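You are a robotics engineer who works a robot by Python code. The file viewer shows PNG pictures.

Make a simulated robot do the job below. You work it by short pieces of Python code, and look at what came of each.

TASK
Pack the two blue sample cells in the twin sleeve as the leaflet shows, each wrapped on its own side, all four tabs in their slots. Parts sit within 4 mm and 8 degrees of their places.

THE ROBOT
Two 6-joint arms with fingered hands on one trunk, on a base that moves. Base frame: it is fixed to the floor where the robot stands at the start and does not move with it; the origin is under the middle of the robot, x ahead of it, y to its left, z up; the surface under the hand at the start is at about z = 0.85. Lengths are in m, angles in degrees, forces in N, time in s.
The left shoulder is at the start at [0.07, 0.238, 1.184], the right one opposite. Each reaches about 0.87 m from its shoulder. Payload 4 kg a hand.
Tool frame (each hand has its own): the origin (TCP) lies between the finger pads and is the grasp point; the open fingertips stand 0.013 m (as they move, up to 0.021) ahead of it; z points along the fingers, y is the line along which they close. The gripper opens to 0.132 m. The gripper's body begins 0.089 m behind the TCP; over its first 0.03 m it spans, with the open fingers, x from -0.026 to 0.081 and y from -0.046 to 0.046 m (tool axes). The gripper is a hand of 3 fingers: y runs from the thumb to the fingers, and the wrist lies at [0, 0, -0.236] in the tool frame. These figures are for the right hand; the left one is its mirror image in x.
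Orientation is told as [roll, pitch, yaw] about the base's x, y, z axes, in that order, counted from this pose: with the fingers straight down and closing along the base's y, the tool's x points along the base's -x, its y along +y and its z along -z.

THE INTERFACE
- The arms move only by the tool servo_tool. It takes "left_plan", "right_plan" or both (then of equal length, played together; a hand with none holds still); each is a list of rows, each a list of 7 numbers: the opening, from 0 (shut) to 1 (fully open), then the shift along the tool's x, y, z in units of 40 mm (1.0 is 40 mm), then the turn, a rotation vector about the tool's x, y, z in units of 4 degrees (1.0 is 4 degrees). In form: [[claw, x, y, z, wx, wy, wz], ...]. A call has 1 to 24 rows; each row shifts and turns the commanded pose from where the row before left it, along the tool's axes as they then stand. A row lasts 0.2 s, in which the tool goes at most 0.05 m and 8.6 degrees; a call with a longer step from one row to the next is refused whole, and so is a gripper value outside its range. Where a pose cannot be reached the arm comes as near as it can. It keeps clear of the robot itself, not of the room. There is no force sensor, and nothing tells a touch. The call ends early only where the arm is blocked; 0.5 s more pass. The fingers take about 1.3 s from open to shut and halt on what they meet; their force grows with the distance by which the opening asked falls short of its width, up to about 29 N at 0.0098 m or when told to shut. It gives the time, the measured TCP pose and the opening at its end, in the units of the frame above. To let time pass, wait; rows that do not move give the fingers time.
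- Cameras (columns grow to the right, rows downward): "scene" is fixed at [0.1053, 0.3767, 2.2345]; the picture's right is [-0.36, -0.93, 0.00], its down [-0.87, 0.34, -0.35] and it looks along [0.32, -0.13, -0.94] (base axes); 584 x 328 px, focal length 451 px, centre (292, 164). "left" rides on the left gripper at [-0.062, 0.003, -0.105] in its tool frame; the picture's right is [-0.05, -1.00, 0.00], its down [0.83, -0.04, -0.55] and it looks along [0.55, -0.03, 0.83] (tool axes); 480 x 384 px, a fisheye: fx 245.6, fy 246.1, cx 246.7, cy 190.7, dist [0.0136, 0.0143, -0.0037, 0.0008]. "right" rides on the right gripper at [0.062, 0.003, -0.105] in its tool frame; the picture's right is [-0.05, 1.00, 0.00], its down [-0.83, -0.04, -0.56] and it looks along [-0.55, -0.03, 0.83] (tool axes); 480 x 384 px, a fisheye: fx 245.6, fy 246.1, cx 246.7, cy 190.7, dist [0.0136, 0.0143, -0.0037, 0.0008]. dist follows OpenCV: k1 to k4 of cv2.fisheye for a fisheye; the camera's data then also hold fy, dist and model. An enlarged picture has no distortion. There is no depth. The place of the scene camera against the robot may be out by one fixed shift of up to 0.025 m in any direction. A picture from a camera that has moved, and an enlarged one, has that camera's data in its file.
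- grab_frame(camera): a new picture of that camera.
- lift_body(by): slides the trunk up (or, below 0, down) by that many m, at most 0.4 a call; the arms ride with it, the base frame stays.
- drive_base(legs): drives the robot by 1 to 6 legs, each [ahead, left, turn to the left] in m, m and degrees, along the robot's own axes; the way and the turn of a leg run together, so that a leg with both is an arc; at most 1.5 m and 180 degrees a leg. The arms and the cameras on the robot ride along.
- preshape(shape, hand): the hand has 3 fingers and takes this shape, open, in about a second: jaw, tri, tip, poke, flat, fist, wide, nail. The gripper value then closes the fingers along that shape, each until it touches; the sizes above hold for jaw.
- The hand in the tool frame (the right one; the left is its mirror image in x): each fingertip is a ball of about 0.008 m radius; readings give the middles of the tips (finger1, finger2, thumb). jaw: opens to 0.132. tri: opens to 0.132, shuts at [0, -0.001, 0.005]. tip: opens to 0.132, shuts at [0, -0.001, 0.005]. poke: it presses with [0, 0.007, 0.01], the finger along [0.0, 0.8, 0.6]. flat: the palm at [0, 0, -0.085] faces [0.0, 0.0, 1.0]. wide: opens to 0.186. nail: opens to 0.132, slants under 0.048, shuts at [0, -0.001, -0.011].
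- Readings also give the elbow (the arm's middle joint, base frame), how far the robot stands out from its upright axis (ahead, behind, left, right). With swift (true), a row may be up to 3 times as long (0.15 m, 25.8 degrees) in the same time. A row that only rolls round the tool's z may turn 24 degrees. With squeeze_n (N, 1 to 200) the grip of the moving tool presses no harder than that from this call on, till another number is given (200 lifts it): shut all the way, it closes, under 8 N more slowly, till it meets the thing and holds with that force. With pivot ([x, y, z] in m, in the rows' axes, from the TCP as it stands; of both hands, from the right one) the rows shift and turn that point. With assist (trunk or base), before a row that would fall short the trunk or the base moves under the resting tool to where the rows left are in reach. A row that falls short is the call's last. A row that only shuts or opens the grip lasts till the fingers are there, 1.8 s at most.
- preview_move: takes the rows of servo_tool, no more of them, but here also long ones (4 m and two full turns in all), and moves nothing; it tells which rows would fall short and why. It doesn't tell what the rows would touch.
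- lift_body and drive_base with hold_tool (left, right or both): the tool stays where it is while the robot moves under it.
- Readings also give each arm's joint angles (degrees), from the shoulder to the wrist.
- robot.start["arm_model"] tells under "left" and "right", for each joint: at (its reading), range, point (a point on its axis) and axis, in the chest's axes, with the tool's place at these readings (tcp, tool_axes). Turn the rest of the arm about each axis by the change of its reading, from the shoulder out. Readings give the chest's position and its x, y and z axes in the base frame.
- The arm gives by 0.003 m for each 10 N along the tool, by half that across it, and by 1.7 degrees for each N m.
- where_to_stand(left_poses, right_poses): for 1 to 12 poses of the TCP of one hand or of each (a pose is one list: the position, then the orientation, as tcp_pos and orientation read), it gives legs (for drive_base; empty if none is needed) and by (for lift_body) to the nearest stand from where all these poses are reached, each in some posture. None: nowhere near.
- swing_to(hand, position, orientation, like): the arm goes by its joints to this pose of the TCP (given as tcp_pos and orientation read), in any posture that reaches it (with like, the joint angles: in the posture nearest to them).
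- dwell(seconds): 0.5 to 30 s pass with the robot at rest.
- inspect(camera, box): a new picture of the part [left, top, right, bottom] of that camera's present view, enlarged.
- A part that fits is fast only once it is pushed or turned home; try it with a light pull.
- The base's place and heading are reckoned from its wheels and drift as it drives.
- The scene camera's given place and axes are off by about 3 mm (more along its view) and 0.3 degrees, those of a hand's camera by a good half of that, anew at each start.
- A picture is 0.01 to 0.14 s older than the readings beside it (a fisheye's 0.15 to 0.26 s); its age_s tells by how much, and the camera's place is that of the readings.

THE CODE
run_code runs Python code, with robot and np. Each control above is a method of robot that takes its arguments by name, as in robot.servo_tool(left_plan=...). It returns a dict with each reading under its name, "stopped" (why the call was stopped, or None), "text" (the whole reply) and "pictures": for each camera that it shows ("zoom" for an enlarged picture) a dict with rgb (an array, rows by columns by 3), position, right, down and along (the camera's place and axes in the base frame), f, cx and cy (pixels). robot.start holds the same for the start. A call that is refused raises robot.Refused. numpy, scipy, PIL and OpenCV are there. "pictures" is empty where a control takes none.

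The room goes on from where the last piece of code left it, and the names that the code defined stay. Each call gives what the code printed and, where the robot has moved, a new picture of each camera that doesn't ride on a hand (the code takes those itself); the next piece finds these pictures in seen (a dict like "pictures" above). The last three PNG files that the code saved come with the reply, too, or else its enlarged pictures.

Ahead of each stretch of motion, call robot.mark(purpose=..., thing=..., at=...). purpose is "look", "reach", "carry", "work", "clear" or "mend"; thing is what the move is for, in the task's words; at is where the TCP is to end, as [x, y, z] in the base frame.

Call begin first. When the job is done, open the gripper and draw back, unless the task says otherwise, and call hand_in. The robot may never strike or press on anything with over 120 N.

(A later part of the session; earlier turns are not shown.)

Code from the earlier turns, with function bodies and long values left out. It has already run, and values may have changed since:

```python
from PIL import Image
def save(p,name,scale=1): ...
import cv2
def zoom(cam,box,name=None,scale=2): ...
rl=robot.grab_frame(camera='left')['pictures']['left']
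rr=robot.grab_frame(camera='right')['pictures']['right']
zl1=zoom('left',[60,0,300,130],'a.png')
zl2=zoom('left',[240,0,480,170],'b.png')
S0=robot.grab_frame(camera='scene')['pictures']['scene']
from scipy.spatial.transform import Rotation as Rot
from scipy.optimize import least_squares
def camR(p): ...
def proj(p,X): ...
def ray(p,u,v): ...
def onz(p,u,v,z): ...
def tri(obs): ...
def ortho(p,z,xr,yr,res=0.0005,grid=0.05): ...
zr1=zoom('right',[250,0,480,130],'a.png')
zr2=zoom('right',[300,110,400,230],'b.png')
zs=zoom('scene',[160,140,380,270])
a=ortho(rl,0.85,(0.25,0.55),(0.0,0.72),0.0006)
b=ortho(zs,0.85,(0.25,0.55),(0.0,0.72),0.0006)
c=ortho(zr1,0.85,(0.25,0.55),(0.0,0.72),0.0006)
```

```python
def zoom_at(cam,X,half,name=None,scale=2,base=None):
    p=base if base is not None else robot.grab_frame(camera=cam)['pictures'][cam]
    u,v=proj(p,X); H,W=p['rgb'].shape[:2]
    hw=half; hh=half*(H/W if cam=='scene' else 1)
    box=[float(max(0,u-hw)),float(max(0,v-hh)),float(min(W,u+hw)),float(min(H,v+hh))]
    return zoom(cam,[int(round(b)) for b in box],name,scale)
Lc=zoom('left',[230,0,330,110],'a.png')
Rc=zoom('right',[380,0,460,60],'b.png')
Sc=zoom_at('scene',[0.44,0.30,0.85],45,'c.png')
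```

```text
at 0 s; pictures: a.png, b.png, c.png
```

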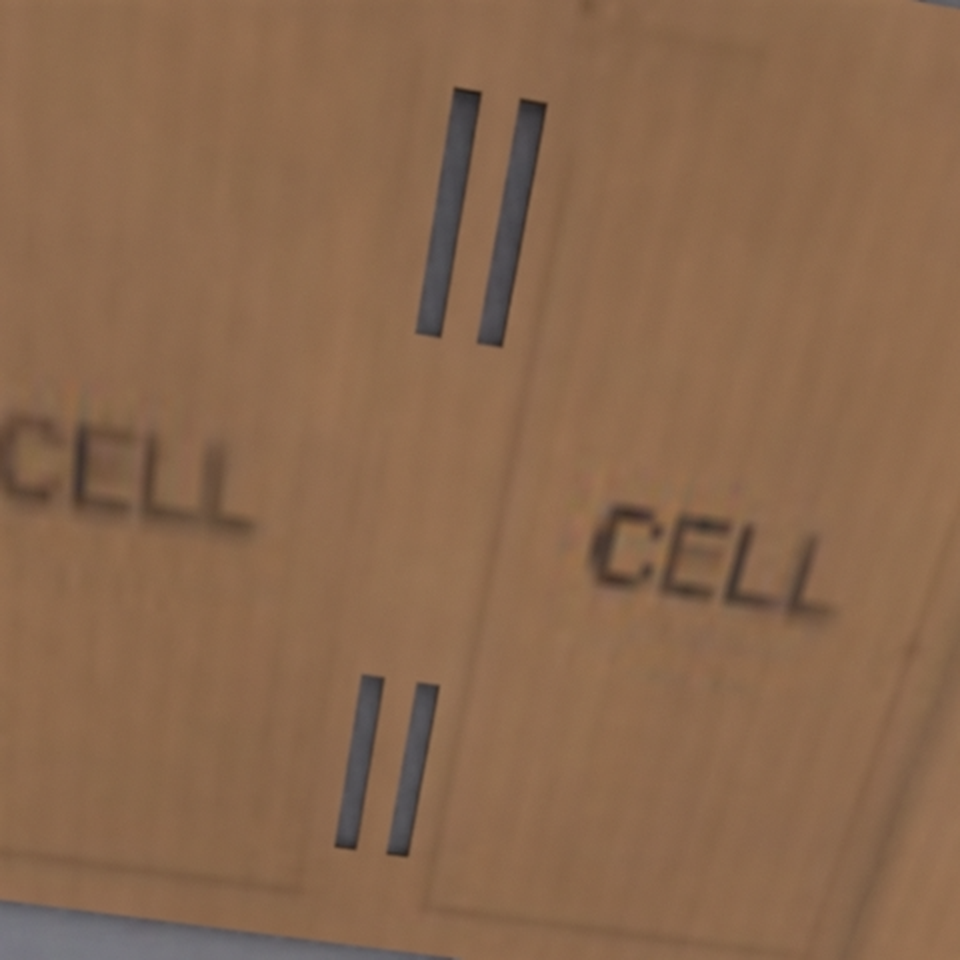

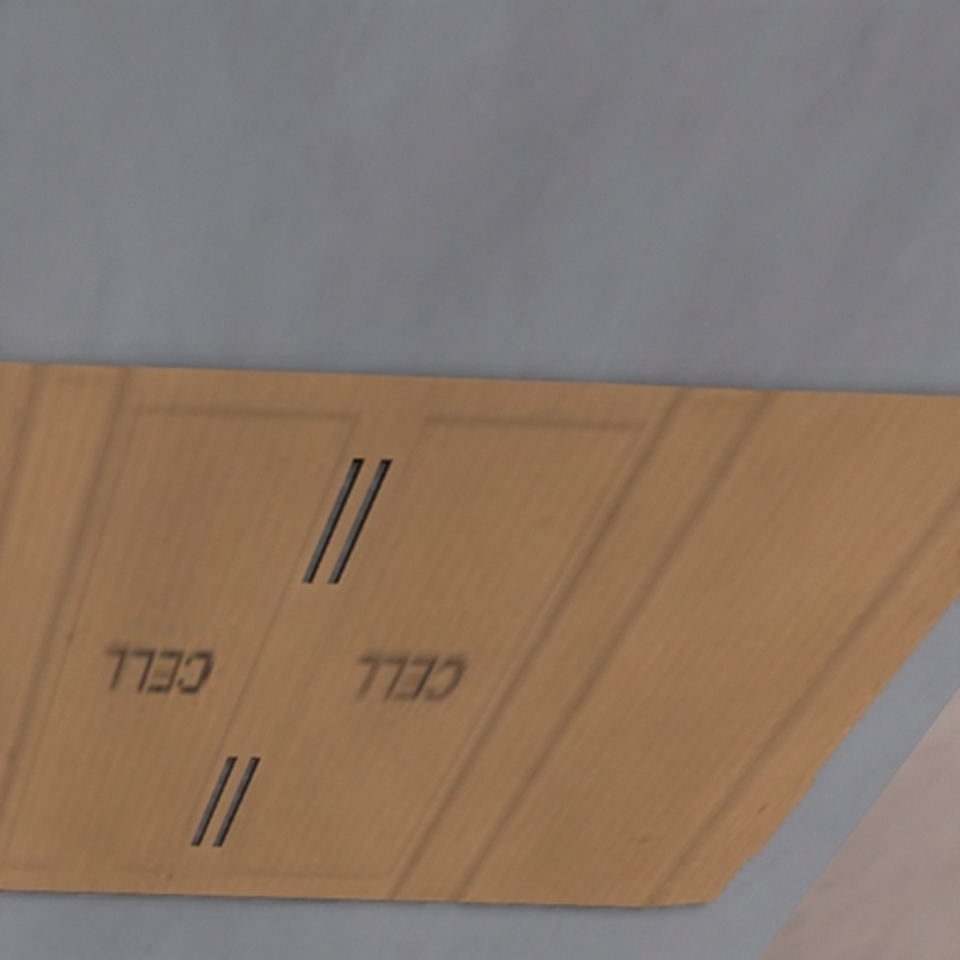

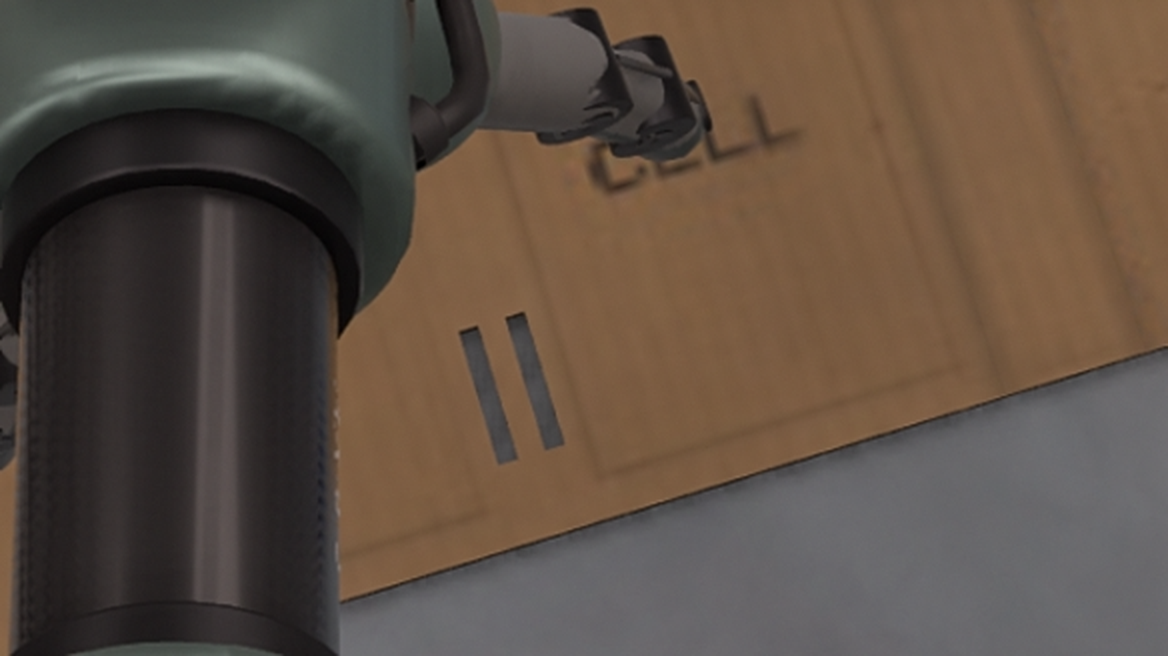

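```python
def T2(*obs,s=2): 
    X,e=tri([(p,u/s,v/s) for p,u,v in obs]); print(X,np.round(np.array(e)*1000,1)); return X
pairs=[((455,87),(224,847)),((481,92),(214,847)),((416,334),(260,758)),((441,338),(250,758)),
((521,99),(201,846)),((547,103),(191,846)),((477,343),(237,757)),((502,347),(227,757)),
((362,674),(339,583)),((384,677),(328,583)),((335,847),(392,460)),((356,850),(381,460)),
((418,683),(313,583)),((439,686),(302,583)),((387,853),(364,459)),((408,856),(353,459))]
SL=np.array([T2((Lc,*a),(Rc,*b)) for a,b in pairs]); print('mean',SL.mean(0))
print('corners')
# right end far corner, right far crease3, right near corner, right near crease 3
T2((zl2,583,573),(zr1,46,611)); T2((zl2,535,556),(zr1,89,617)); T2((zl2,416,833),(zr1,69,254)); T2((zl2,376,830),(zr1,130,248))
T2((zl2,365,527),(zr1,229,620));T2((zl2,304,517),(zr1,273,622));T2((zl2,246,815),(zr1,314,256));T2((zl2,203,810),(zr1,378,258))
print('left')
T2((zl1,106,155),(zr1,788,631));T2((zl1,206,161),(zr1,744,634));T2((zl1,518,216),(zr1,606,631));T2((zl1,619,235),(zr1,566,630))
T2((zl1,555,702),(zr1,830,274));T2((zl1,626,710),(zr1,770,272))
print('scene')
for (u,v),X in zip([(459,332),(478,326),(499,464),(518,459),(505,317),(524,312),(545,450),(564,445)],SL[8:]):
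    print(onz(Sc,u/2,v/2,X[2])-X)
```

```text
[0.5324 0.3281 0.8538] [0.6 0.6]
[0.5321 0.3235 0.8532] [0.6 0.6]
[0.4985 0.3304 0.8519] [0.5 0.5]
[0.4982 0.3256 0.8517] [0.6 0.6]
[0.5314 0.3164 0.8534] [0.5 0.5]
[0.5312 0.3117 0.8528] [0.5 0.5]
[0.4977 0.3188 0.8521] [0.5 0.5]
[0.4974 0.3141 0.852 ] [0.5 0.5]
[0.4423 0.3346 0.8527] [0.6 0.6]
[0.442  0.33   0.8524] [0.6 0.6]
[0.4085 0.337  0.852 ] [0.8 0.8]
[0.4082 0.3323 0.8521] [0.9 0.9]
[0.4415 0.3229 0.853 ] [0.8 0.8]
[0.4412 0.3184 0.8526] [0.8 0.8]
[0.4077 0.3253 0.8519] [0.7 0.7]
[0.4074 0.3207 0.8521] [0.8 0.8]
mean [0.4698 0.3244 0.8525]
corners
[0.5278 0.0345 0.8546] [0.9 0.9]
[0.5333 0.0671 0.8539] [0.5 0.5]
[0.3707 0.0453 0.8545] [1.2 1.2]
[0.3715 0.0788 0.8559] [0.8 0.8]
[0.5403 0.1723 0.8556] [0.8 0.8]
[0.5431 0.207  0.8532] [0.8 0.8]
[0.3777 0.1825 0.8535] [1.4 1.4]
[0.3807 0.2175 0.8555] [1.7 1.7]
left
[0.5697 0.6057 0.8514] [0.2 0.2]
[0.5697 0.5705 0.8535] [0.1 0.2]
[0.5626 0.4655 0.8517] [0.2 0.2]
[0.5595 0.4292 0.8562] [0.8 0.8]
[0.3988 0.4765 0.8535] [1.3 1.3]
[0.3968 0.4412 0.8543] [1.2 1.2]
scene
[ 0.0077 -0.006   0.    ]
[ 0.0078 -0.0061  0.    ]
[ 0.0078 -0.0061  0.    ]
[ 0.0075 -0.0061  0.    ]
[ 0.0078 -0.0059 -0.    ]
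[ 0.0078 -0.0061 -0.    ]
[ 0.0078 -0.006  -0.    ]
[ 0.0075 -0.006  -0.    ]
at 0 s; pictures: none, as the robot has not moved
```

```python
C0=SL.mean(0); d=SL[:8].mean(0)-SL[8:].mean(0); yaw0=np.degrees(np.arctan2(d[1],d[0])); print(yaw0,np.linalg.norm(d))
def Rz(a): return Rot.from_euler('z',a,degrees=True).as_matrix()
def Rx(a): return Rot.from_euler('x',a,degrees=True).as_matrix()
def Ry(a): return Rot.from_euler('y',a,degrees=True).as_matrix()
SO=np.array([C0[0],C0[1],0.8525]); SR=Rz(yaw0)
def W(u,v,w=0): return SO+SR@np.array([u,v,w])
def S(X): return (np.asarray(X)-SO)@SR
def fixS(p):
    q=dict(p); q['position']=p['position']-np.array([0.0077,-0.006,0]); return q
def orthoS(p,w,ur,vr,res=0.00025,grid=0.01,enh=1.0):
    us=np.arange(ur[1],ur[0],-res); vs=np.arange(vr[1],vr[0],-res)
    U,V=np.meshgrid(us,vs,indexing='ij'); P=np.stack([U,V,np.full_like(U,w)],-1)@SR.T+SO
    uv=proj(p,P).astype(np.float32)-0.5
    im=cv2.remap(p['rgb'],uv[...,0],uv[...,1],cv2.INTER_CUBIC)
    if enh!=1:
        m=np.median(im.reshape(-1,3),0); im=np.clip((im-m)*enh+m*1.2,0,255).astype(np.uint8)
    for x in np.arange(np.ceil(ur[0]/grid)*grid,ur[1],grid):
        i=int(round((ur[1]-x)/res)); cv2.line(im,(0,i),(8,i),(255,255,0),1); cv2.putText(im,'%d'%round(x*1000),(10,i+4),0,0.35,(255,255,0),1)
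    for y in np.arange(np.ceil(vr[0]/grid)*grid,vr[1],grid):
        j=int(round((vr[1]-y)/res)); cv2.line(im,(j,0),(j,8),(255,255,0),1); cv2.putText(im,'%d'%round(y*1000),(j-12,20),0,0.35,(255,255,0),1)
    return im
print(S(SL)*1000)
Image.fromarray(orthoS(zl1,0,(-0.1,0.1),(-0.02,0.31),enh=2.5)).save('a.png')
Image.fromarray(orthoS(zr1,0,(-0.1,0.1),(-0.31,0.02),enh=2.5)).save('b.png')
Se=zoom_at('scene',W(0,-0.26),48); Image.fromarray(orthoS(fixS(Se),0,(-0.1,0.1),(-0.33,-0.13),enh=1.5)).save('c.png')
```

```text
-4.172364553919125 0.09023986330836611
[[ 62.0744   8.3065   1.347 ]
 [ 62.1171   3.6419   0.7015]
 [ 28.1531   8.0826  -0.5636]
 [ 28.1942   3.322   -0.7533]
 [ 61.9751  -3.4337   0.933 ]
 [ 62.0775  -8.1361   0.3433]
 [ 28.1617  -3.4988  -0.3704]
 [ 28.2047  -8.2844  -0.5282]
 [-28.2214   8.2164   0.1771]
 [-28.2082   3.5579  -0.0691]
 [-62.1419   8.1258  -0.5303]
 [-62.064    3.4529  -0.3597]
 [-28.1249  -3.529    0.5135]
 [-28.1657  -8.043    0.0692]
 [-62.0585  -3.5475  -0.5853]
 [-61.973   -8.2334  -0.389 ]]
at 0 s; pictures: a.png, b.png, c.png
```

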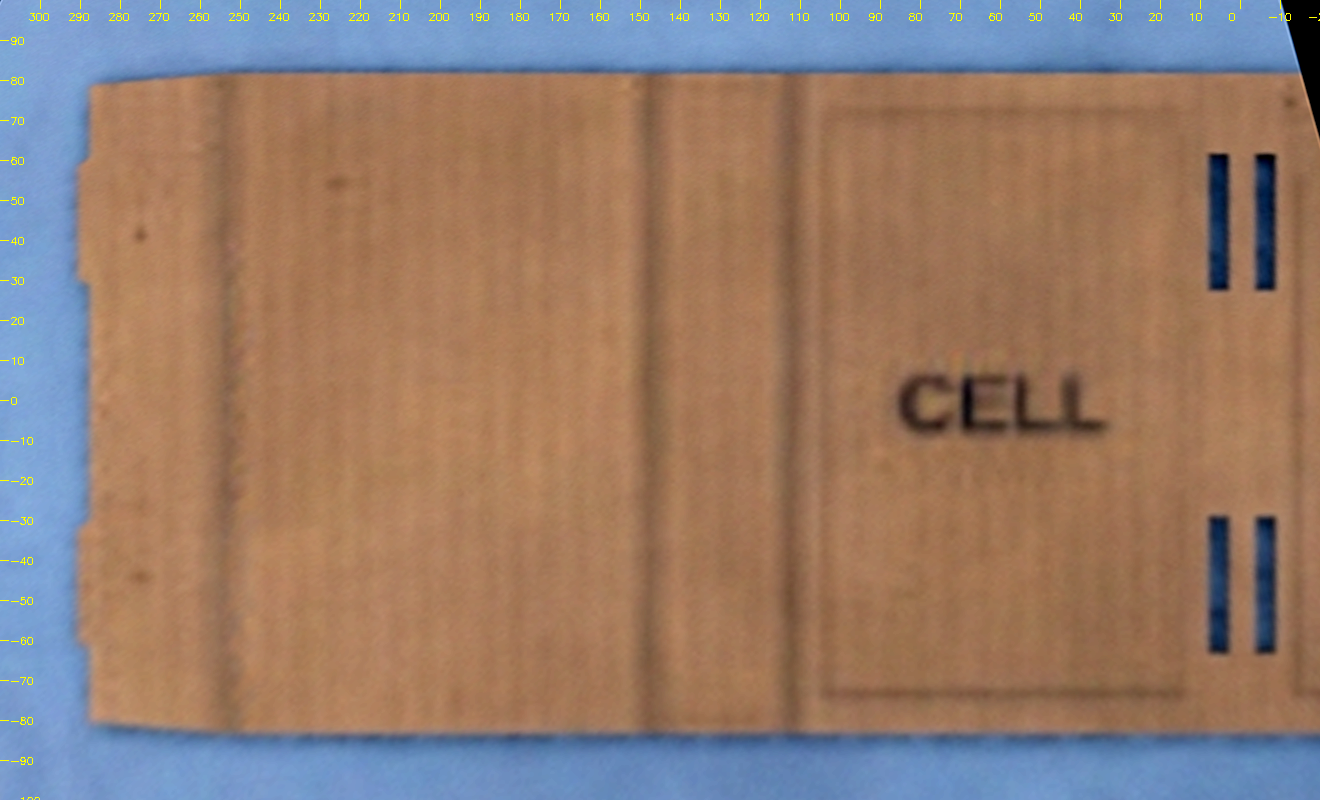

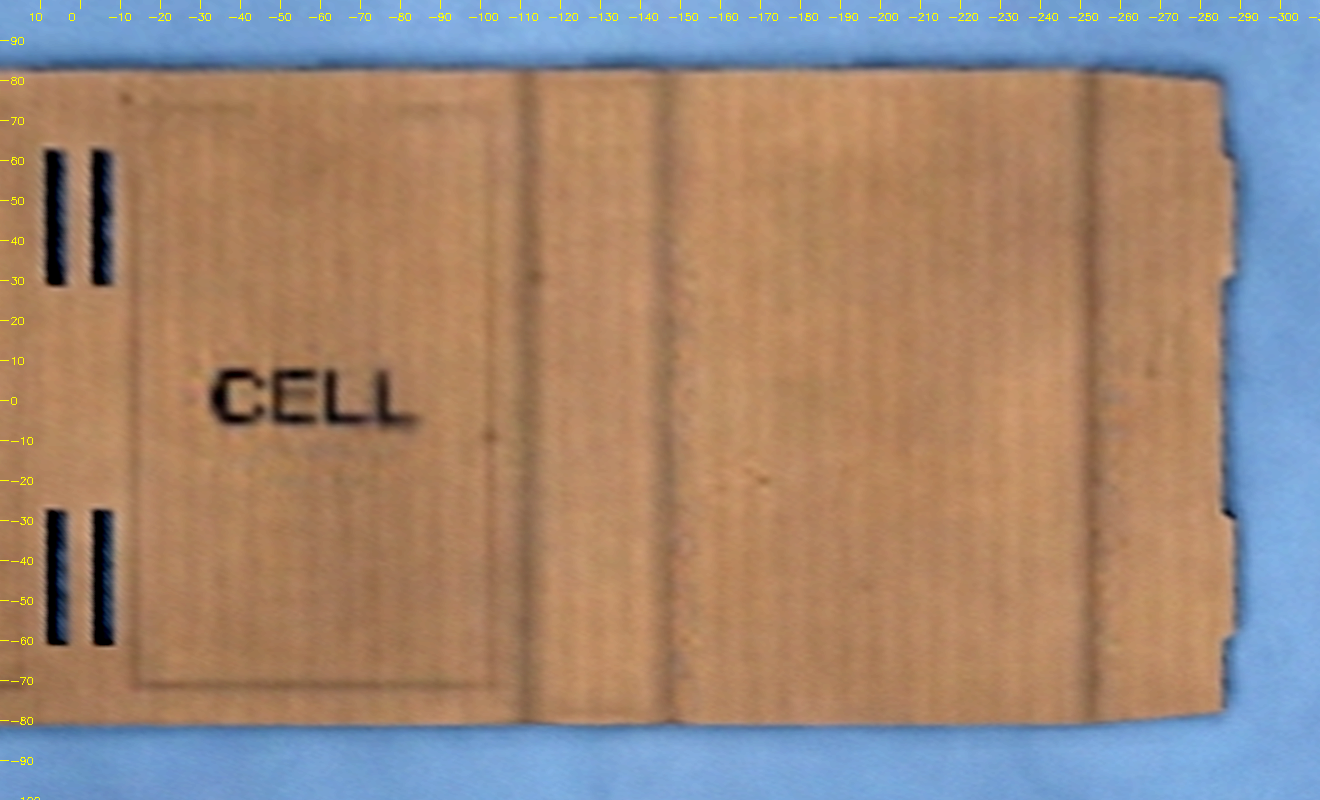

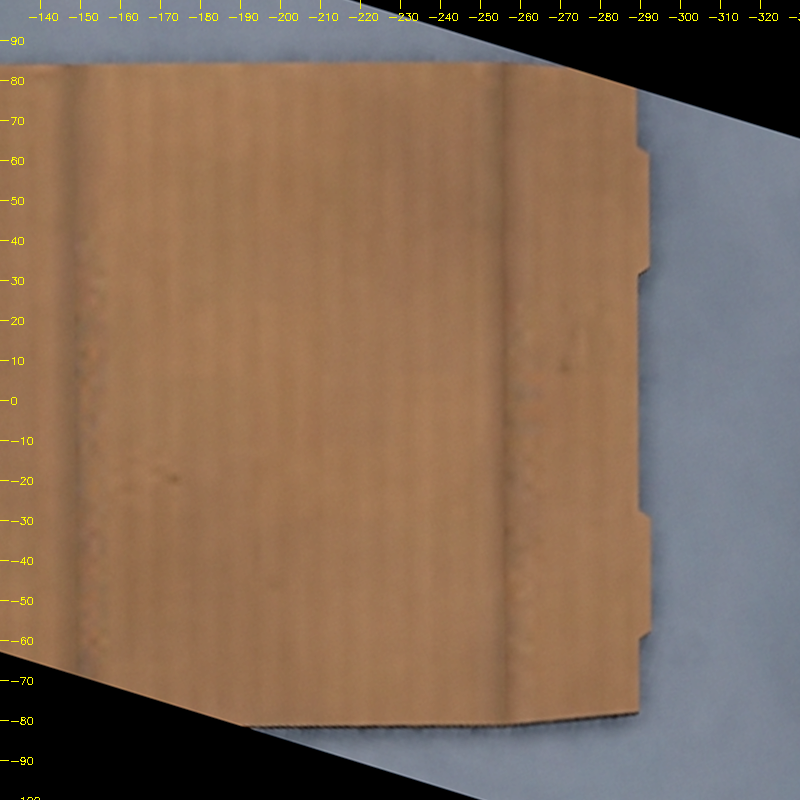

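```python
f1=zoom('right',[60,140,160,260],'a.png')
f2=zoom('right',[350,110,450,230],'b.png')
f3=zoom('scene',[315,20,405,100],'c.png')
```

```text
at 0 s; pictures: a.png, b.png, c.png
```

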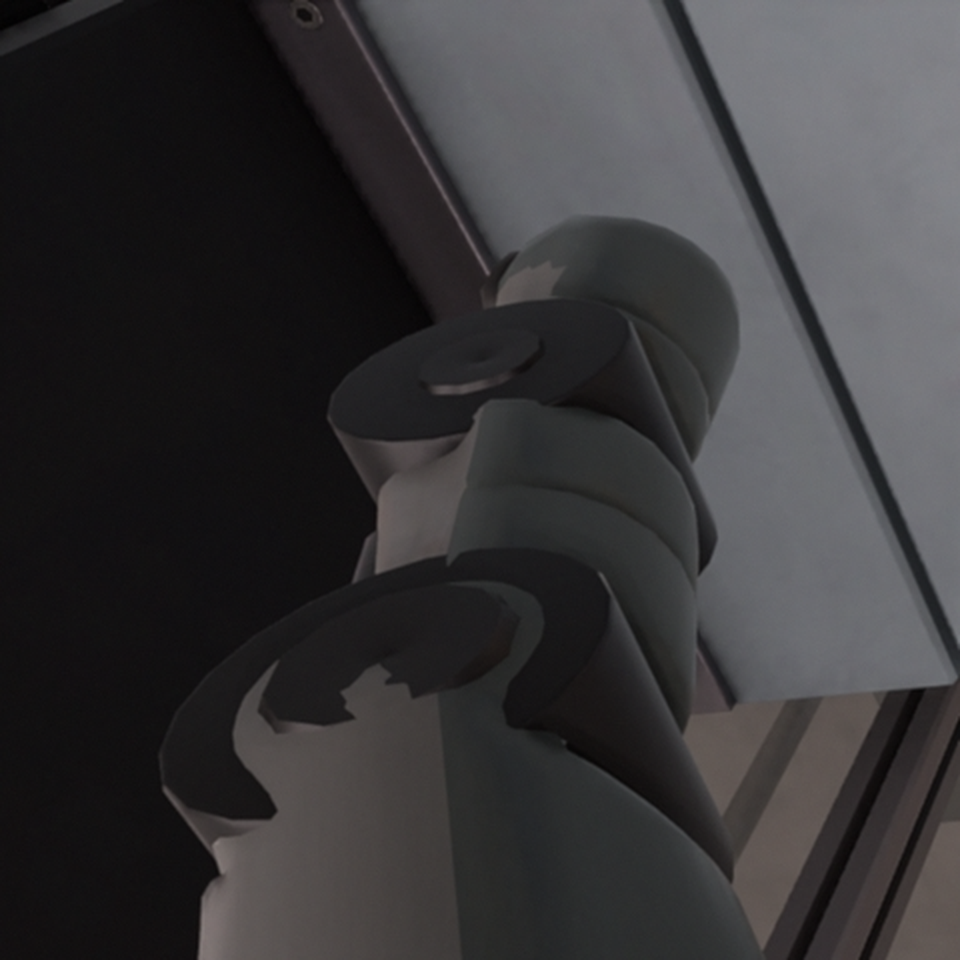

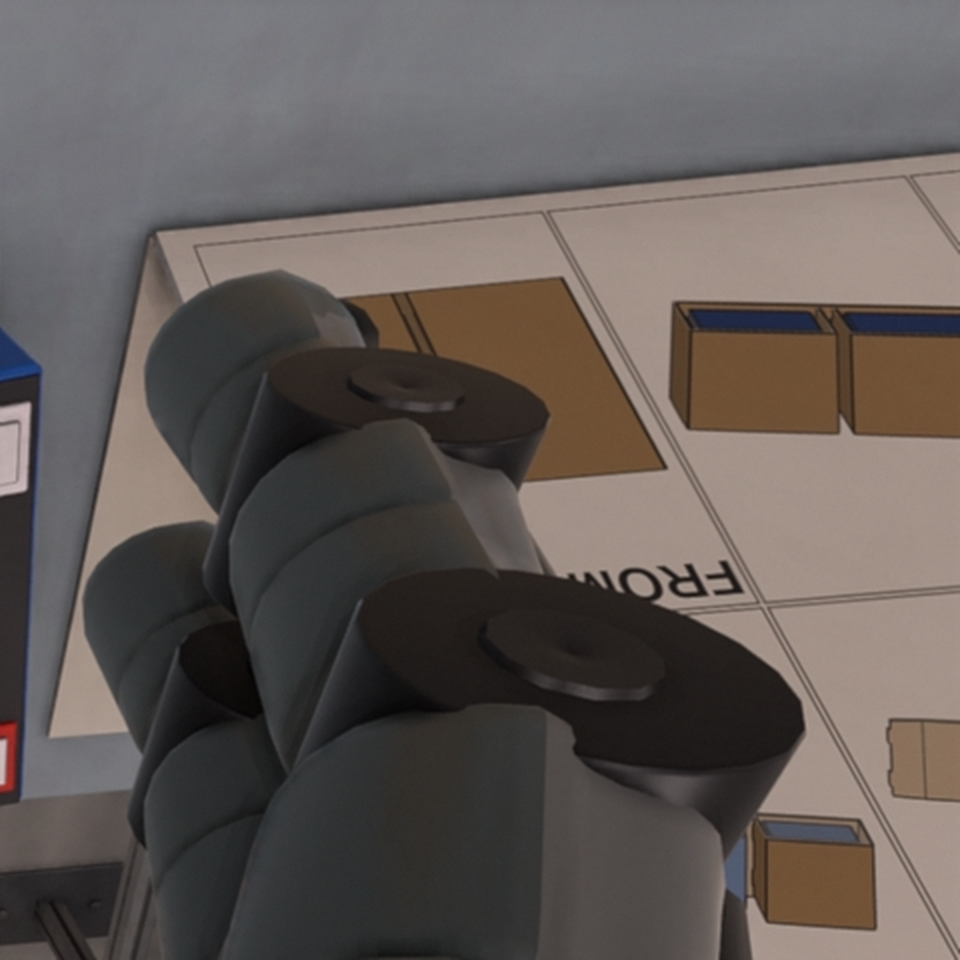

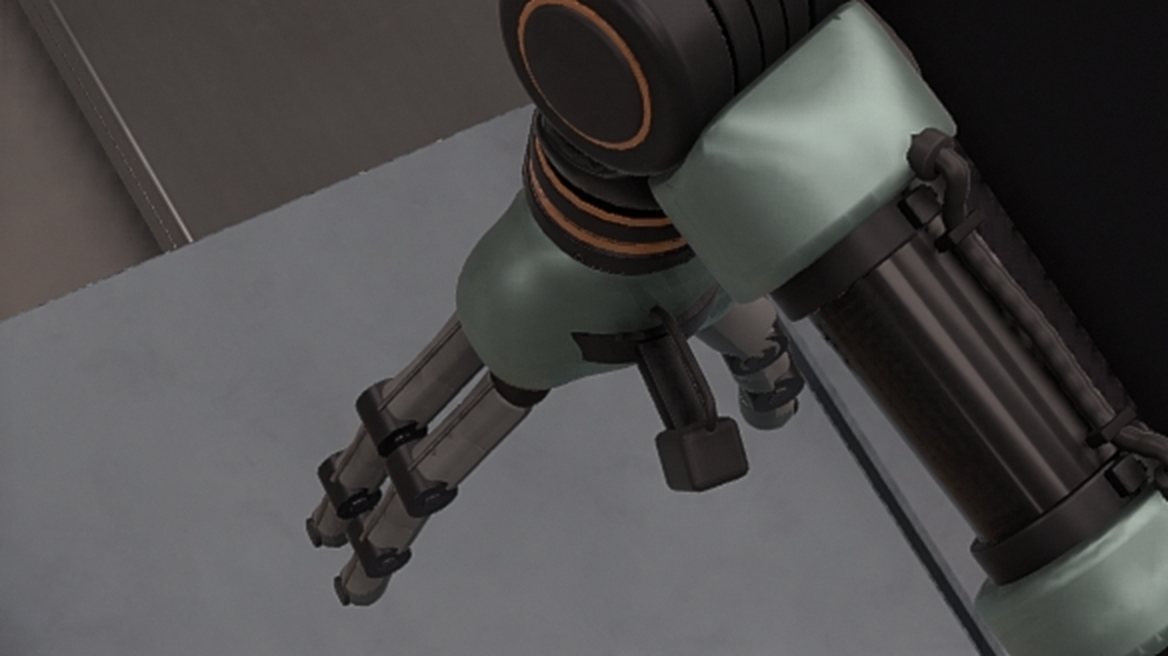

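```python
c1s=zoom('scene',[235,70,325,125]); c2s=zoom('scene',[365,143,455,198])
# calibrate scene shift (3D) from sleeve points
Sl=zoom_at('scene',W(0,0.25),50,'a.png')
c2l=zoom('left',[440,110,480,190],'b.png')
Se2=zoom_at('scene',W(0,-0.25),50,'c.png')
```

```text
at 0 s; pictures: a.png, b.png, c.png
```

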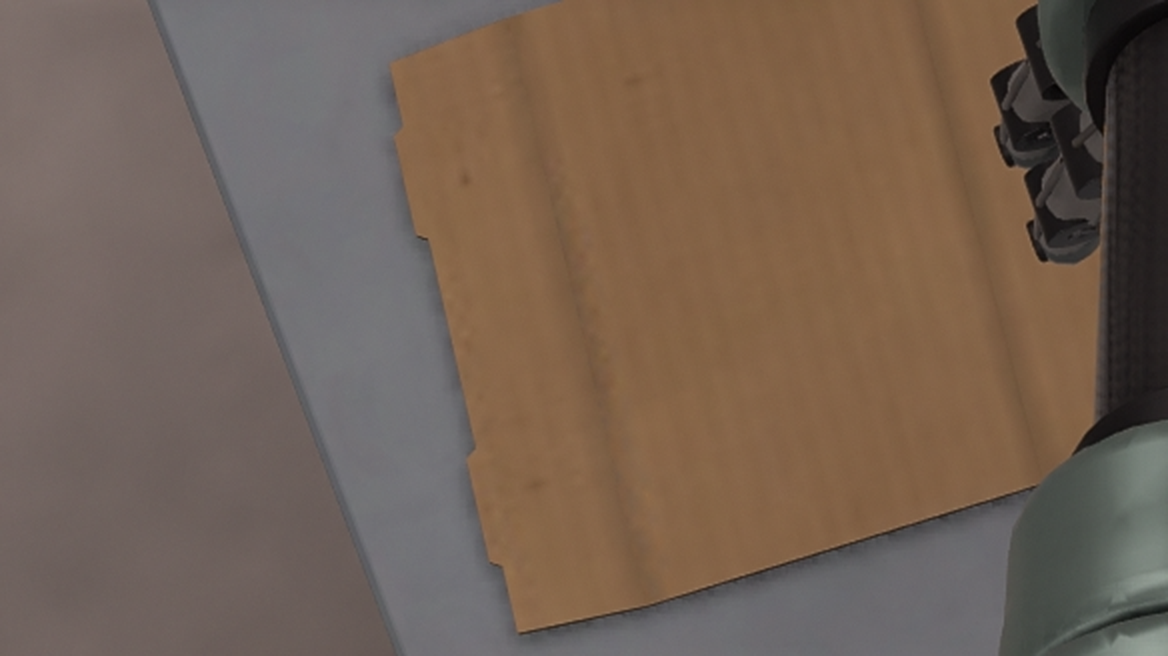

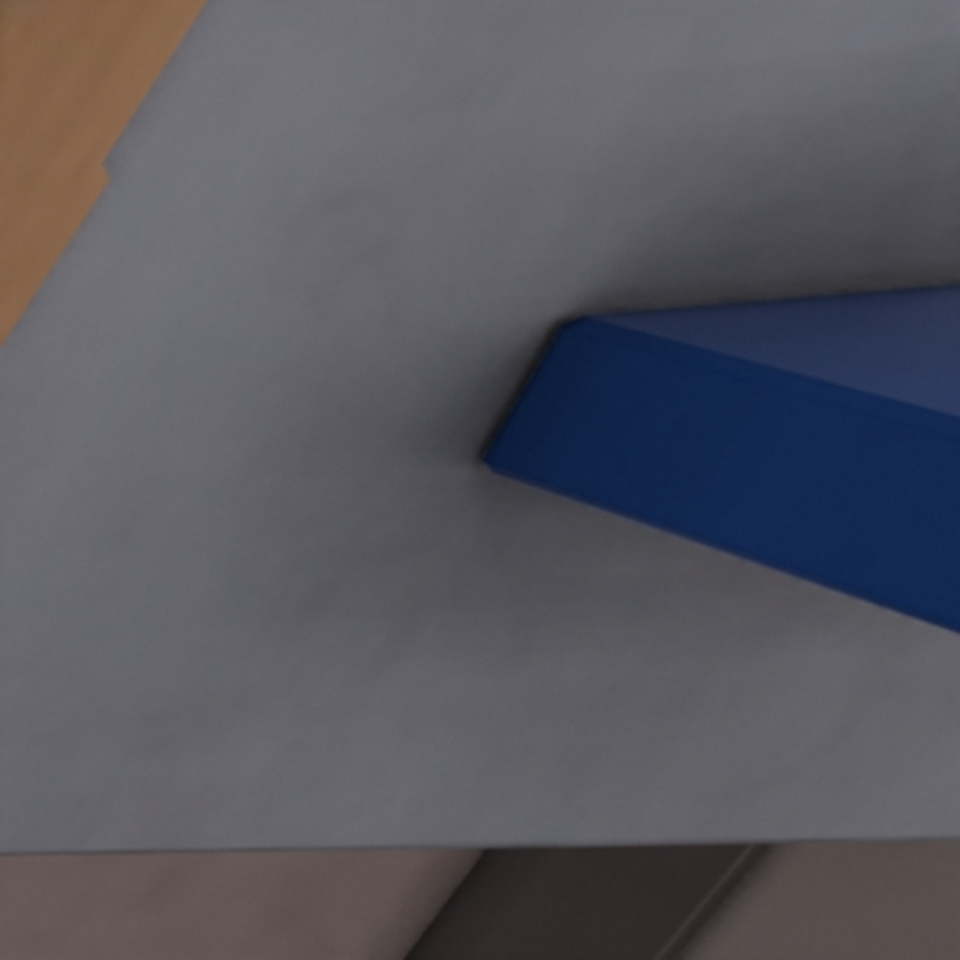

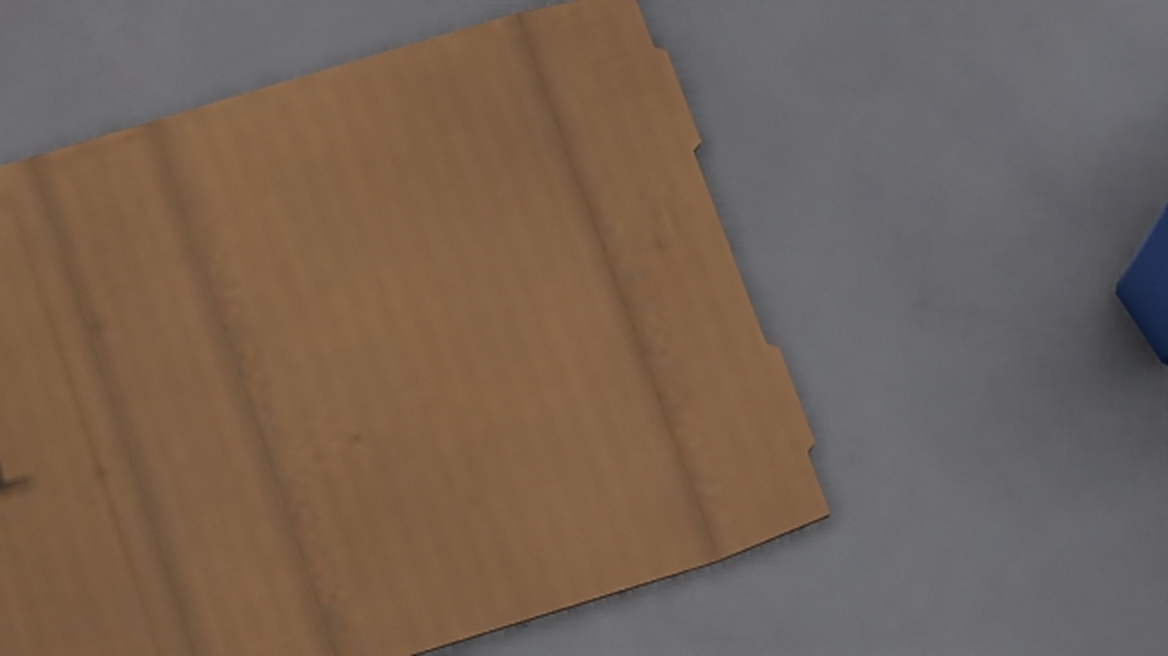

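```python
obs=[(Sl,391,63,W(0.0795,0.2875)),(Sl,518,631,W(-0.0795,0.2875)),(Se2,829,514,W(-0.0795,-0.2875))]
obs+=[(Sc,u,v,np.r_[X[:2],0.8525]) for (u,v),X in zip([(459,332),(478,326),(499,464),(518,459),(505,317),(524,312),(545,450),(564,445)],SL[8:])][::3]
def res(x):
    o=[]
    for p,u,v,X in obs:
        q=dict(p); q['position']=p['position']+x; o+=list((onz(q,u/2,v/2,X[2])-X)[:2])
    return np.array(o)*1000
s=least_squares(res,np.zeros(3)); print(s.x,s.fun); SSH=s.x
def fixS(p):
    q=dict(p); q['position']=p['position']+SSH; return q
def fitcell(obs,x0,free=True):
    def res(x):
        L,T,H=(x[3],x[4],x[5]) if free else (0.1465,0.025,0.0905)
        o=[]
        for p,u,v,(a,b,c) in obs:
            X=np.array([x[0],x[1],x[6] if free else 0.8505])+Rz(x[2])@np.array([a*L/2,b*T/2,c*H])
            d=ray(p,u/2,v/2); o+=list(np.cross(d,X-p['position'])*1000)
        return np.array(o)
    s=least_squares(res,np.array(x0+[0.148,0.0265,0.091,0.85])); print(s.x,np.abs(s.fun).max()); return s.x
q=fixS(c1s)
o1=[(q,396,82,(1,1,1)),(q,476,40,(1,-1,1)),(q,748,445,(-1,-1,1)),(q,668,490,(-1,1,1)),(q,673,634,(-1,1,0)),(q,749,598,(-1,-1,0)),(q,413,247,(1,1,0))]
o1r=[(zr2,345,347,(-1,-1,1)),(zr2,470,325,(-1,1,1)),(zr2,345,843,(1,-1,1)),(zr2,447,828,(1,1,1)),(zr2,237,213,(-1,-1,0)),(zr2,331,193,(-1,1,0)),(zr2,250,660,(1,-1,0))]
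x1=fitcell(o1+o1r,[0.75,0.17,0]); fitcell(o1,[0.75,0.17,0],False); fitcell(o1r,[0.75,0.17,0],False)
q=fixS(c2s)
# cell x-axis points to the red end (+y); cell y-axis = label side (-x)
o2=[(q,358,376,(1,-1,1)),(q,413,460,(1,1,1)),(q,834,112,(-1,-1,1)),(q,892,192,(-1,1,1)),(q,292,488,(1,-1,0)),(q,345,563,(1,1,0)),(q,797,313,(-1,1,0))]
o2l=[(zl2,545,831,(1,1,0)),(zl2,566,801,(1,-1,0)),(zl2,772,784,(-1,-1,0)),(zl2,688,882,(1,1,1)),(zl2,717,843,(1,-1,1))]
x2=fitcell(o2+o2l,[0.37,-0.1,90]); fitcell(o2,[0.37,-0.1,90],False); fitcell(o2l,[0.37,-0.1,90],False)
q=fixS(S0)
print('leaflet bottom', onz(q,149,180,0.85),onz(q,270,131,0.85))
print(onz(zr2,601/2,170/2,0.85),onz(zr2,478/2,754/2,0.85))
for u,v in [(143,180),(193,315),(462,183),(580,130)]: print('table',onz(q,u,v,0.85))
lf=zoom('right',[420,230,480,300],'a.png')
ls=zoom('scene',[95,45,275,185],'b.png')
```

```text
[-0.0063  0.0059 -0.0056] [-1.3465  0.3635 -0.5965  0.0185  1.8148 -0.6142  0.0849  0.1007 -0.0817 -0.0381  0.1249  0.1696]
[0.7883 0.1592 9.6491 0.1462 0.0255 0.0897 0.8496] 2.1470839230428584
[0.7893 0.1592 9.7993 0.148  0.0265 0.091  0.85  ] 0.8343194101818607
[0.7859 0.1584 9.538  0.148  0.0265 0.091  0.85  ] 1.3109984417166987
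[ 0.398  -0.1308 98.0629  0.1474  0.0246  0.0889  0.8522] 1.7440460335899632
[ 0.399  -0.1314 97.9698  0.148   0.0265  0.091   0.85  ] 0.847689569183685
[ 0.3963 -0.1312 97.6259  0.148   0.0265  0.091   0.85  ] 1.8096627096413076
leaflet bottom [0.6895 0.6466 0.85  ] [0.71   0.2236 0.85  ]
[0.71   0.2283 0.85  ] [0.9015 0.2372 0.85  ]
table [0.6965 0.6646 0.85  ]
table [0.2424 0.6352 0.85  ]
table [ 0.3144 -0.2874  0.85  ]
table [ 0.3356 -0.7469  0.85  ]
at 0 s; pictures: a.png, b.png
```

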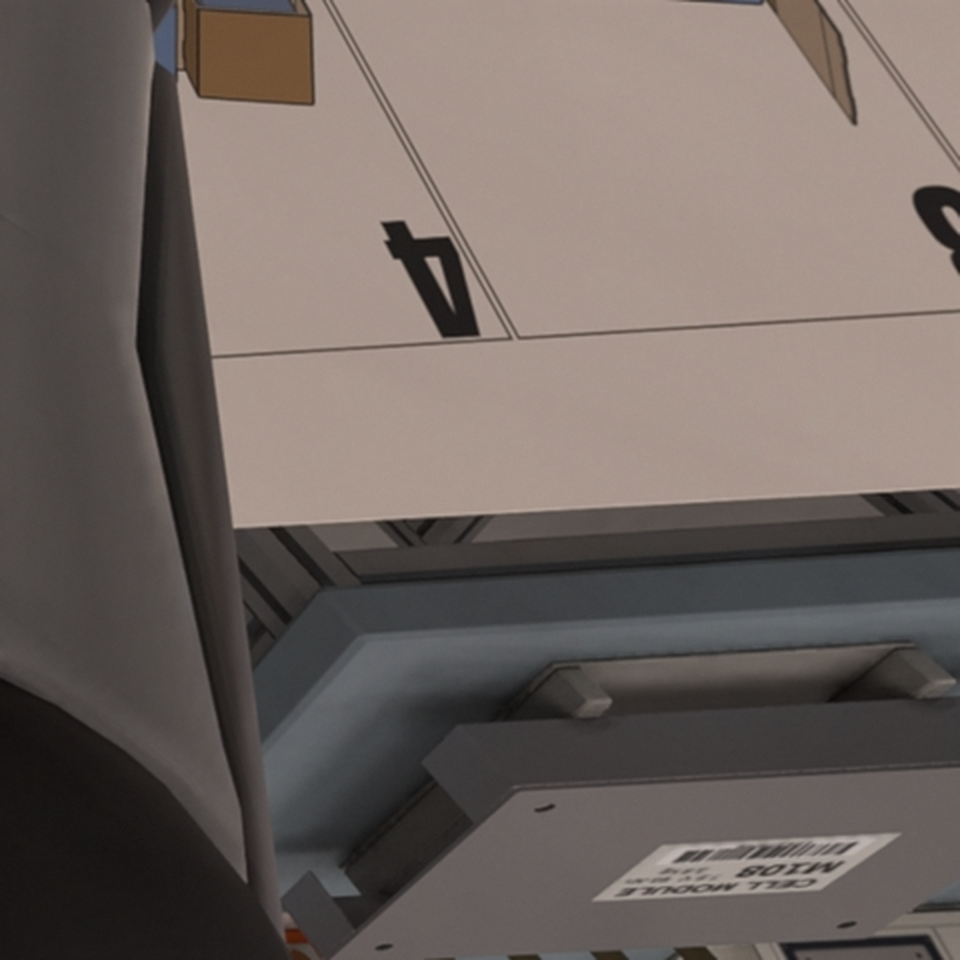

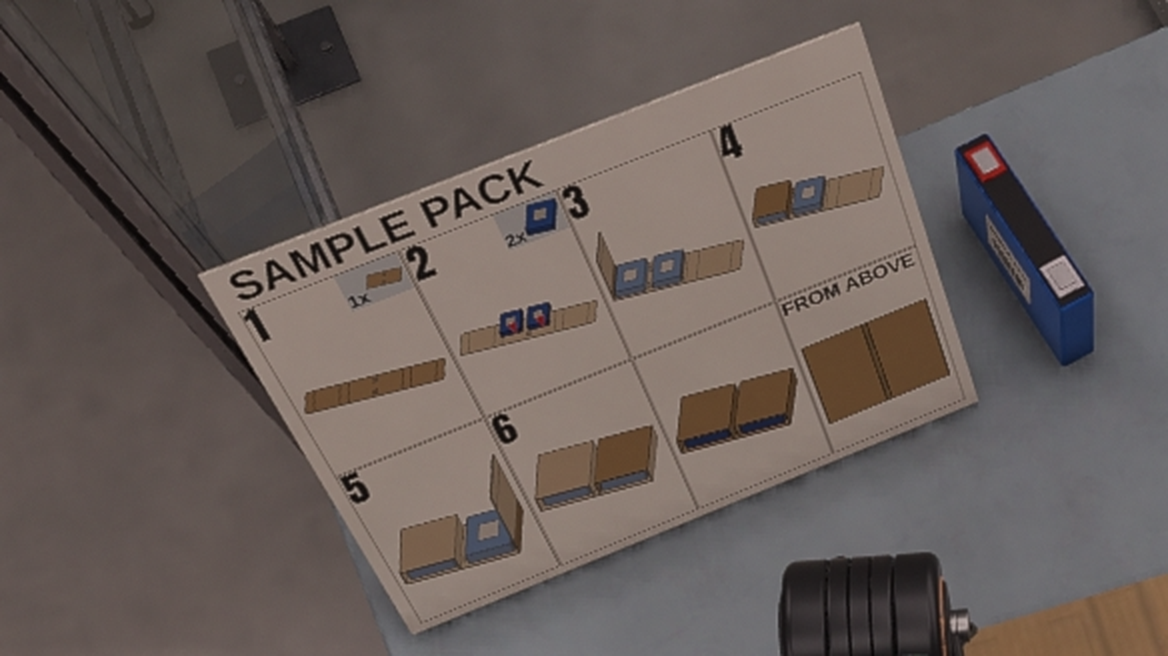

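```python
AM=robot.start['arm_model']
R0=np.array([[-1,0,0],[0,1,0],[0,0,-1.]])
def ori2R(o): return Rot.from_euler('xyz',o,degrees=True).as_matrix()@R0
def R2ori(R): return Rot.from_matrix(R@R0.T).as_euler('xyz',degrees=True)
def rv(R): return Rot.from_matrix(R).as_rotvec()
def ex(v): return Rot.from_rotvec(v).as_matrix()
def rod(a,t):
    K=np.array([[0,-a[2],a[1]],[a[2],0,-a[0]],[-a[1],a[0],0]]); return np.eye(3)+np.sin(t)*K+(1-np.cos(t))*K@K
IDX=[0,1,3,4,5,6]
MD={}
for h in AM:
    m=AM[h]; ax=np.array(m['axis'],float)[IDX]; ax/=np.linalg.norm(ax,axis=1)[:,None]
    Rt=Rot.from_matrix(np.array(m['tool_axes']).T).as_matrix()
    MD[h]=dict(at=np.array(m['at'])[IDX],rng=np.array(m['range'])[IDX],pt=np.array(m['point'])[IDX],ax=ax,tcp=np.array(m['tcp']),R=Rt)
def fk(h,q,jac=False):
    m=MD[h]; R=np.eye(3); t=np.zeros(3); P=[];A=[]
    for i in range(6):
        P.append(R@m['pt'][i]+t); A.append(R@m['ax'][i])
        Ri=rod(m['ax'][i],np.radians(q[i]-m['at'][i])); t=t+R@(m['pt'][i]-Ri@m['pt'][i]); R=R@Ri
    p=R@m['tcp']+t; Rt=R@m['R']
    if jac:
        P=np.array(P);A=np.array(A); return p,Rt,np.vstack([np.cross(A,p-P).T,A.T]),P
    return p,Rt
def ik(h,p,R,q0,chest,cyaw=0,lim=True,n=60):
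    Rc_=Rz(cyaw); p=Rc_.T@(np.asarray(p)-chest); R=Rc_.T@R; q=np.array(q0,float); rg=MD[h]['rng']
    for i in range(n):
        a,b,J,P=fk(h,q,True); e=np.r_[p-a,0.25*rv(R@b.T)]; J[3:]*=0.25
        if np.linalg.norm(e)<2e-5: break
        dq=np.degrees(J.T@np.linalg.solve(J@J.T+1e-4*np.eye(6),e)); dq*=min(1,20/np.abs(dq).max()); q+=dq
        if lim: q=np.clip(q,rg[:,0],rg[:,1])
    return q,np.linalg.norm(e)
def ikall(h,p,R,chest,cyaw=0):
    out=[]
    for s in [(20,10,80,0,-70,0),(20,10,80,90,70,0),(20,10,80,-90,70,0),(20,10,80,90,-70,120),(20,10,80,-90,-70,-120),(20,10,80,0,70,120),(20,10,80,0,-70,120),(20,10,80,0,-70,-120),(0,130,100,-40,60,-70),(0,130,100,40,60,70)]:
        q,e=ik(h,p,R,s,chest,cyaw,lim=False)
        if e>1e-3: continue
        for qq in (q.copy(),q*np.array([1,1,1,1,-1,1])+np.array([0,0,0,180,0,180])):
            qq=(qq+180)%360-180; rg=MD[h]['rng']; mg=np.minimum(qq-rg[:,0],rg[:,1]-qq).min()
            if mg>-8 and not any(np.abs(qq-o[0]).max()<3 for o in out): out.append((qq,mg))
    return out
def frame(z,y):
    z=np.array(z,float); z/=np.linalg.norm(z); y=np.array(y,float); y-=z*(y@z); y/=np.linalg.norm(y); return np.array([np.cross(y,z),y,z]).T
def show(h,name,p,R,chest,cyaw=0):
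    print(h,name,np.round(p,3),[(np.round(q).astype(int).tolist(),int(m)) for q,m in ikall(h,p,R,chest,cyaw)])
CELL1=(np.array([0.7880,0.1590,0.8955]),Rz(9.7)); CELL2=(np.array([0.3980,-0.1312,0.8955]),Rz(97.9))
def pickgrasp(tilt,end=-1,thumb_label=True,off=(0.015,0.008)):
    t=np.radians(tilt); z=np.array([-end*np.sin(t),0,-np.cos(t)]); y=np.array([0,-1. if thumb_label else 1,0])
    return np.array([end*off[0],0,off[1]]),frame(z,y)
def comp(A,B): return A[0]+A[1]@B[0],A[1]@B[1]
def inv(A): return -A[1].T@A[0],A[1].T
for ch in ([0.0035,0.17,1.40],[0.0035,0.17,1.30]):
    ch=np.array(ch); print('chest',ch)
    for tl in (True,False):
        G=pickgrasp(52,-1,tl)
        show('right','c1 %s'%tl,*comp(CELL1,G),ch); show('right','c2',*comp(CELL2,G),ch)
        for yw in (0,20,45): show('right','hand %d'%yw,*comp((np.array([0.50,0.24,0.99]),Rz(yw)@Rx(90)),G),ch)
    for yw in (-135,-4,20,45,176): show('left','hand %d'%yw,np.array([0.50,0.25,0.99]),ori2R([0,0,yw]),ch)
    show('left','placeR',W(0,-0.059,0.02),ori2R([0,0,-4]),ch); show('left','placeL',W(0,0.059,0.02),ori2R([0,0,-4]),ch);show('left','placeL',W(0,0.059,0.02),ori2R([0,0,176]),ch)
d=ray(fixS(ls),859/2,22/2); p=fixS(ls)['position']; print('leaflet top right',p+d*(0.237-p[1])/d[1])
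```

```text
chest [0.0035 0.17   1.4   ]
right c1 True [0.773 0.156 0.904] []
right c2 [ 0.4   -0.146  0.904] [([7, 34, 67, 82, -98, -22], 16), ([7, 34, 67, -98, 98, 158], 14)]
right hand 0 [0.485 0.232 0.99 ] [([-18, -26, 89, 87, -41, 61], -2), ([-18, -26, 89, -93, 41, -119], -2)]
right hand 20 [0.489 0.227 0.99 ] [([-7, -14, 84, 84, -57, 75], 8), ([-7, -14, 84, -96, 57, -105], 8)]
right hand 45 [0.495 0.224 0.99 ] [([12, -7, 63, 86, -80, 76], 16), ([12, -7, 63, -94, 80, -104], 16)]
right c1 False [0.773 0.156 0.904] []
right c2 [ 0.4   -0.146  0.904] [([7, 34, 67, 82, -98, 158], 14), ([7, 34, 67, -98, 98, -22], 16)]
right hand 0 [0.485 0.232 0.99 ] [([-18, -26, 89, 87, -41, -119], -2), ([-18, -26, 89, -93, 41, 61], -2)]
right hand 20 [0.489 0.227 0.99 ] [([-7, -14, 84, 84, -57, -105], 8), ([-7, -14, 84, -96, 57, 75], 8)]
right hand 45 [0.495 0.224 0.99 ] [([12, -7, 63, 86, -80, -104], 16), ([12, -7, 63, -94, 80, 76], 16)]
left hand -135 [0.5  0.25 0.99] [([20, -27, 91, -27, -110, -45], -3), ([20, -27, 91, 153, 110, 135], -3)]
left hand -4 [0.5  0.25 0.99] [([20, -27, 91, -27, -110, 86], -3), ([20, -27, 91, 153, 110, -94], -3)]
left hand 20 [0.5  0.25 0.99] [([20, -27, 91, -27, -110, 110], -3), ([20, -27, 91, 153, 110, -70], -3)]
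left hand 45 [0.5  0.25 0.99] [([20, -27, 91, -27, -110, 135], -3), ([20, -27, 91, 153, 110, -45], -3)]
left hand 176 [0.5  0.25 0.99] [([20, -27, 91, -27, -110, -94], -3), ([20, -27, 91, 153, 110, 86], -3)]
left placeR [0.466 0.266 0.872] [([9, -22, 84, -21, -94, 88], 1), ([9, -22, 84, 159, 94, -92], 1)]
left placeL [0.474 0.383 0.872] [([10, -4, 88, -4, -98, 86], 16)]
left placeL [0.474 0.383 0.872] [([10, -4, 88, -4, -98, -94], 16)]
chest [0.0035 0.17   1.3   ]
right c1 True [0.773 0.156 0.904] [([40, -20, 46, -21, -36, 97], 2), ([40, -20, 46, 159, 36, -83], 2)]
right c2 [ 0.4   -0.146  0.904] [([3, 44, 85, 96, -99, -7], 16), ([3, 44, 85, -84, 99, 173], 0), ([-74, 136, 85, 25, 60, 112], -7), ([-74, 136, 85, -155, -60, -68], -7)]
right hand 0 [0.485 0.232 0.99 ] []
right hand 20 [0.489 0.227 0.99 ] [([-10, -21, 104, 68, -63, 94], 2), ([-10, -21, 104, -112, 63, -86], 2)]
right hand 45 [0.495 0.224 0.99 ] [([9, -9, 86, 80, -82, 95], 14), ([9, -9, 86, -100, 82, -85], 14)]
right c1 False [0.773 0.156 0.904] [([40, -20, 46, -21, -36, -83], 2), ([40, -20, 46, 159, 36, 97], 2)]
right c2 [ 0.4   -0.146  0.904] [([3, 44, 86, 96, -98, 173], 0), ([3, 44, 86, -84, 98, -7], 16), ([-74, 136, 85, 25, 60, -68], -7), ([-74, 136, 85, -155, -60, 112], -7)]
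right hand 0 [0.485 0.232 0.99 ] []
right hand 20 [0.489 0.227 0.99 ] [([-10, -21, 104, 68, -63, -86], 2), ([-10, -21, 104, -112, 63, 94], 2)]
right hand 45 [0.495 0.224 0.99 ] [([9, -9, 86, 80, -82, -85], 14), ([9, -9, 86, -100, 82, 95], 14)]
left hand -135 [0.5  0.25 0.99] []
left hand -4 [0.5  0.25 0.99] []
left hand 20 [0.5  0.25 0.99] []
left hand 45 [0.5  0.25 0.99] []
left hand 176 [0.5  0.25 0.99] []
left placeR [0.466 0.266 0.872] [([12, -28, 98, -29, -109, 82], -4), ([12, -28, 98, 151, 109, -98], -4)]
left placeL [0.474 0.383 0.872] [([14, -5, 102, -5, -116, 85], 0)]
left placeL [0.474 0.383 0.872] [([14, -5, 102, -5, -116, -95], 0)]
leaflet top right [0.855  0.237  1.1271]
at 0 s; pictures: none, as the robot has not moved
```

```python
zb=zoom('scene',[280,190,480,328],'a.png')
zb2=zoom('left',[230,150,480,384],'b.png')
zb3=zoom('left',[0,120,240,330],'c.png')
```

```text
at 0 s; pictures: a.png, b.png, c.png
```

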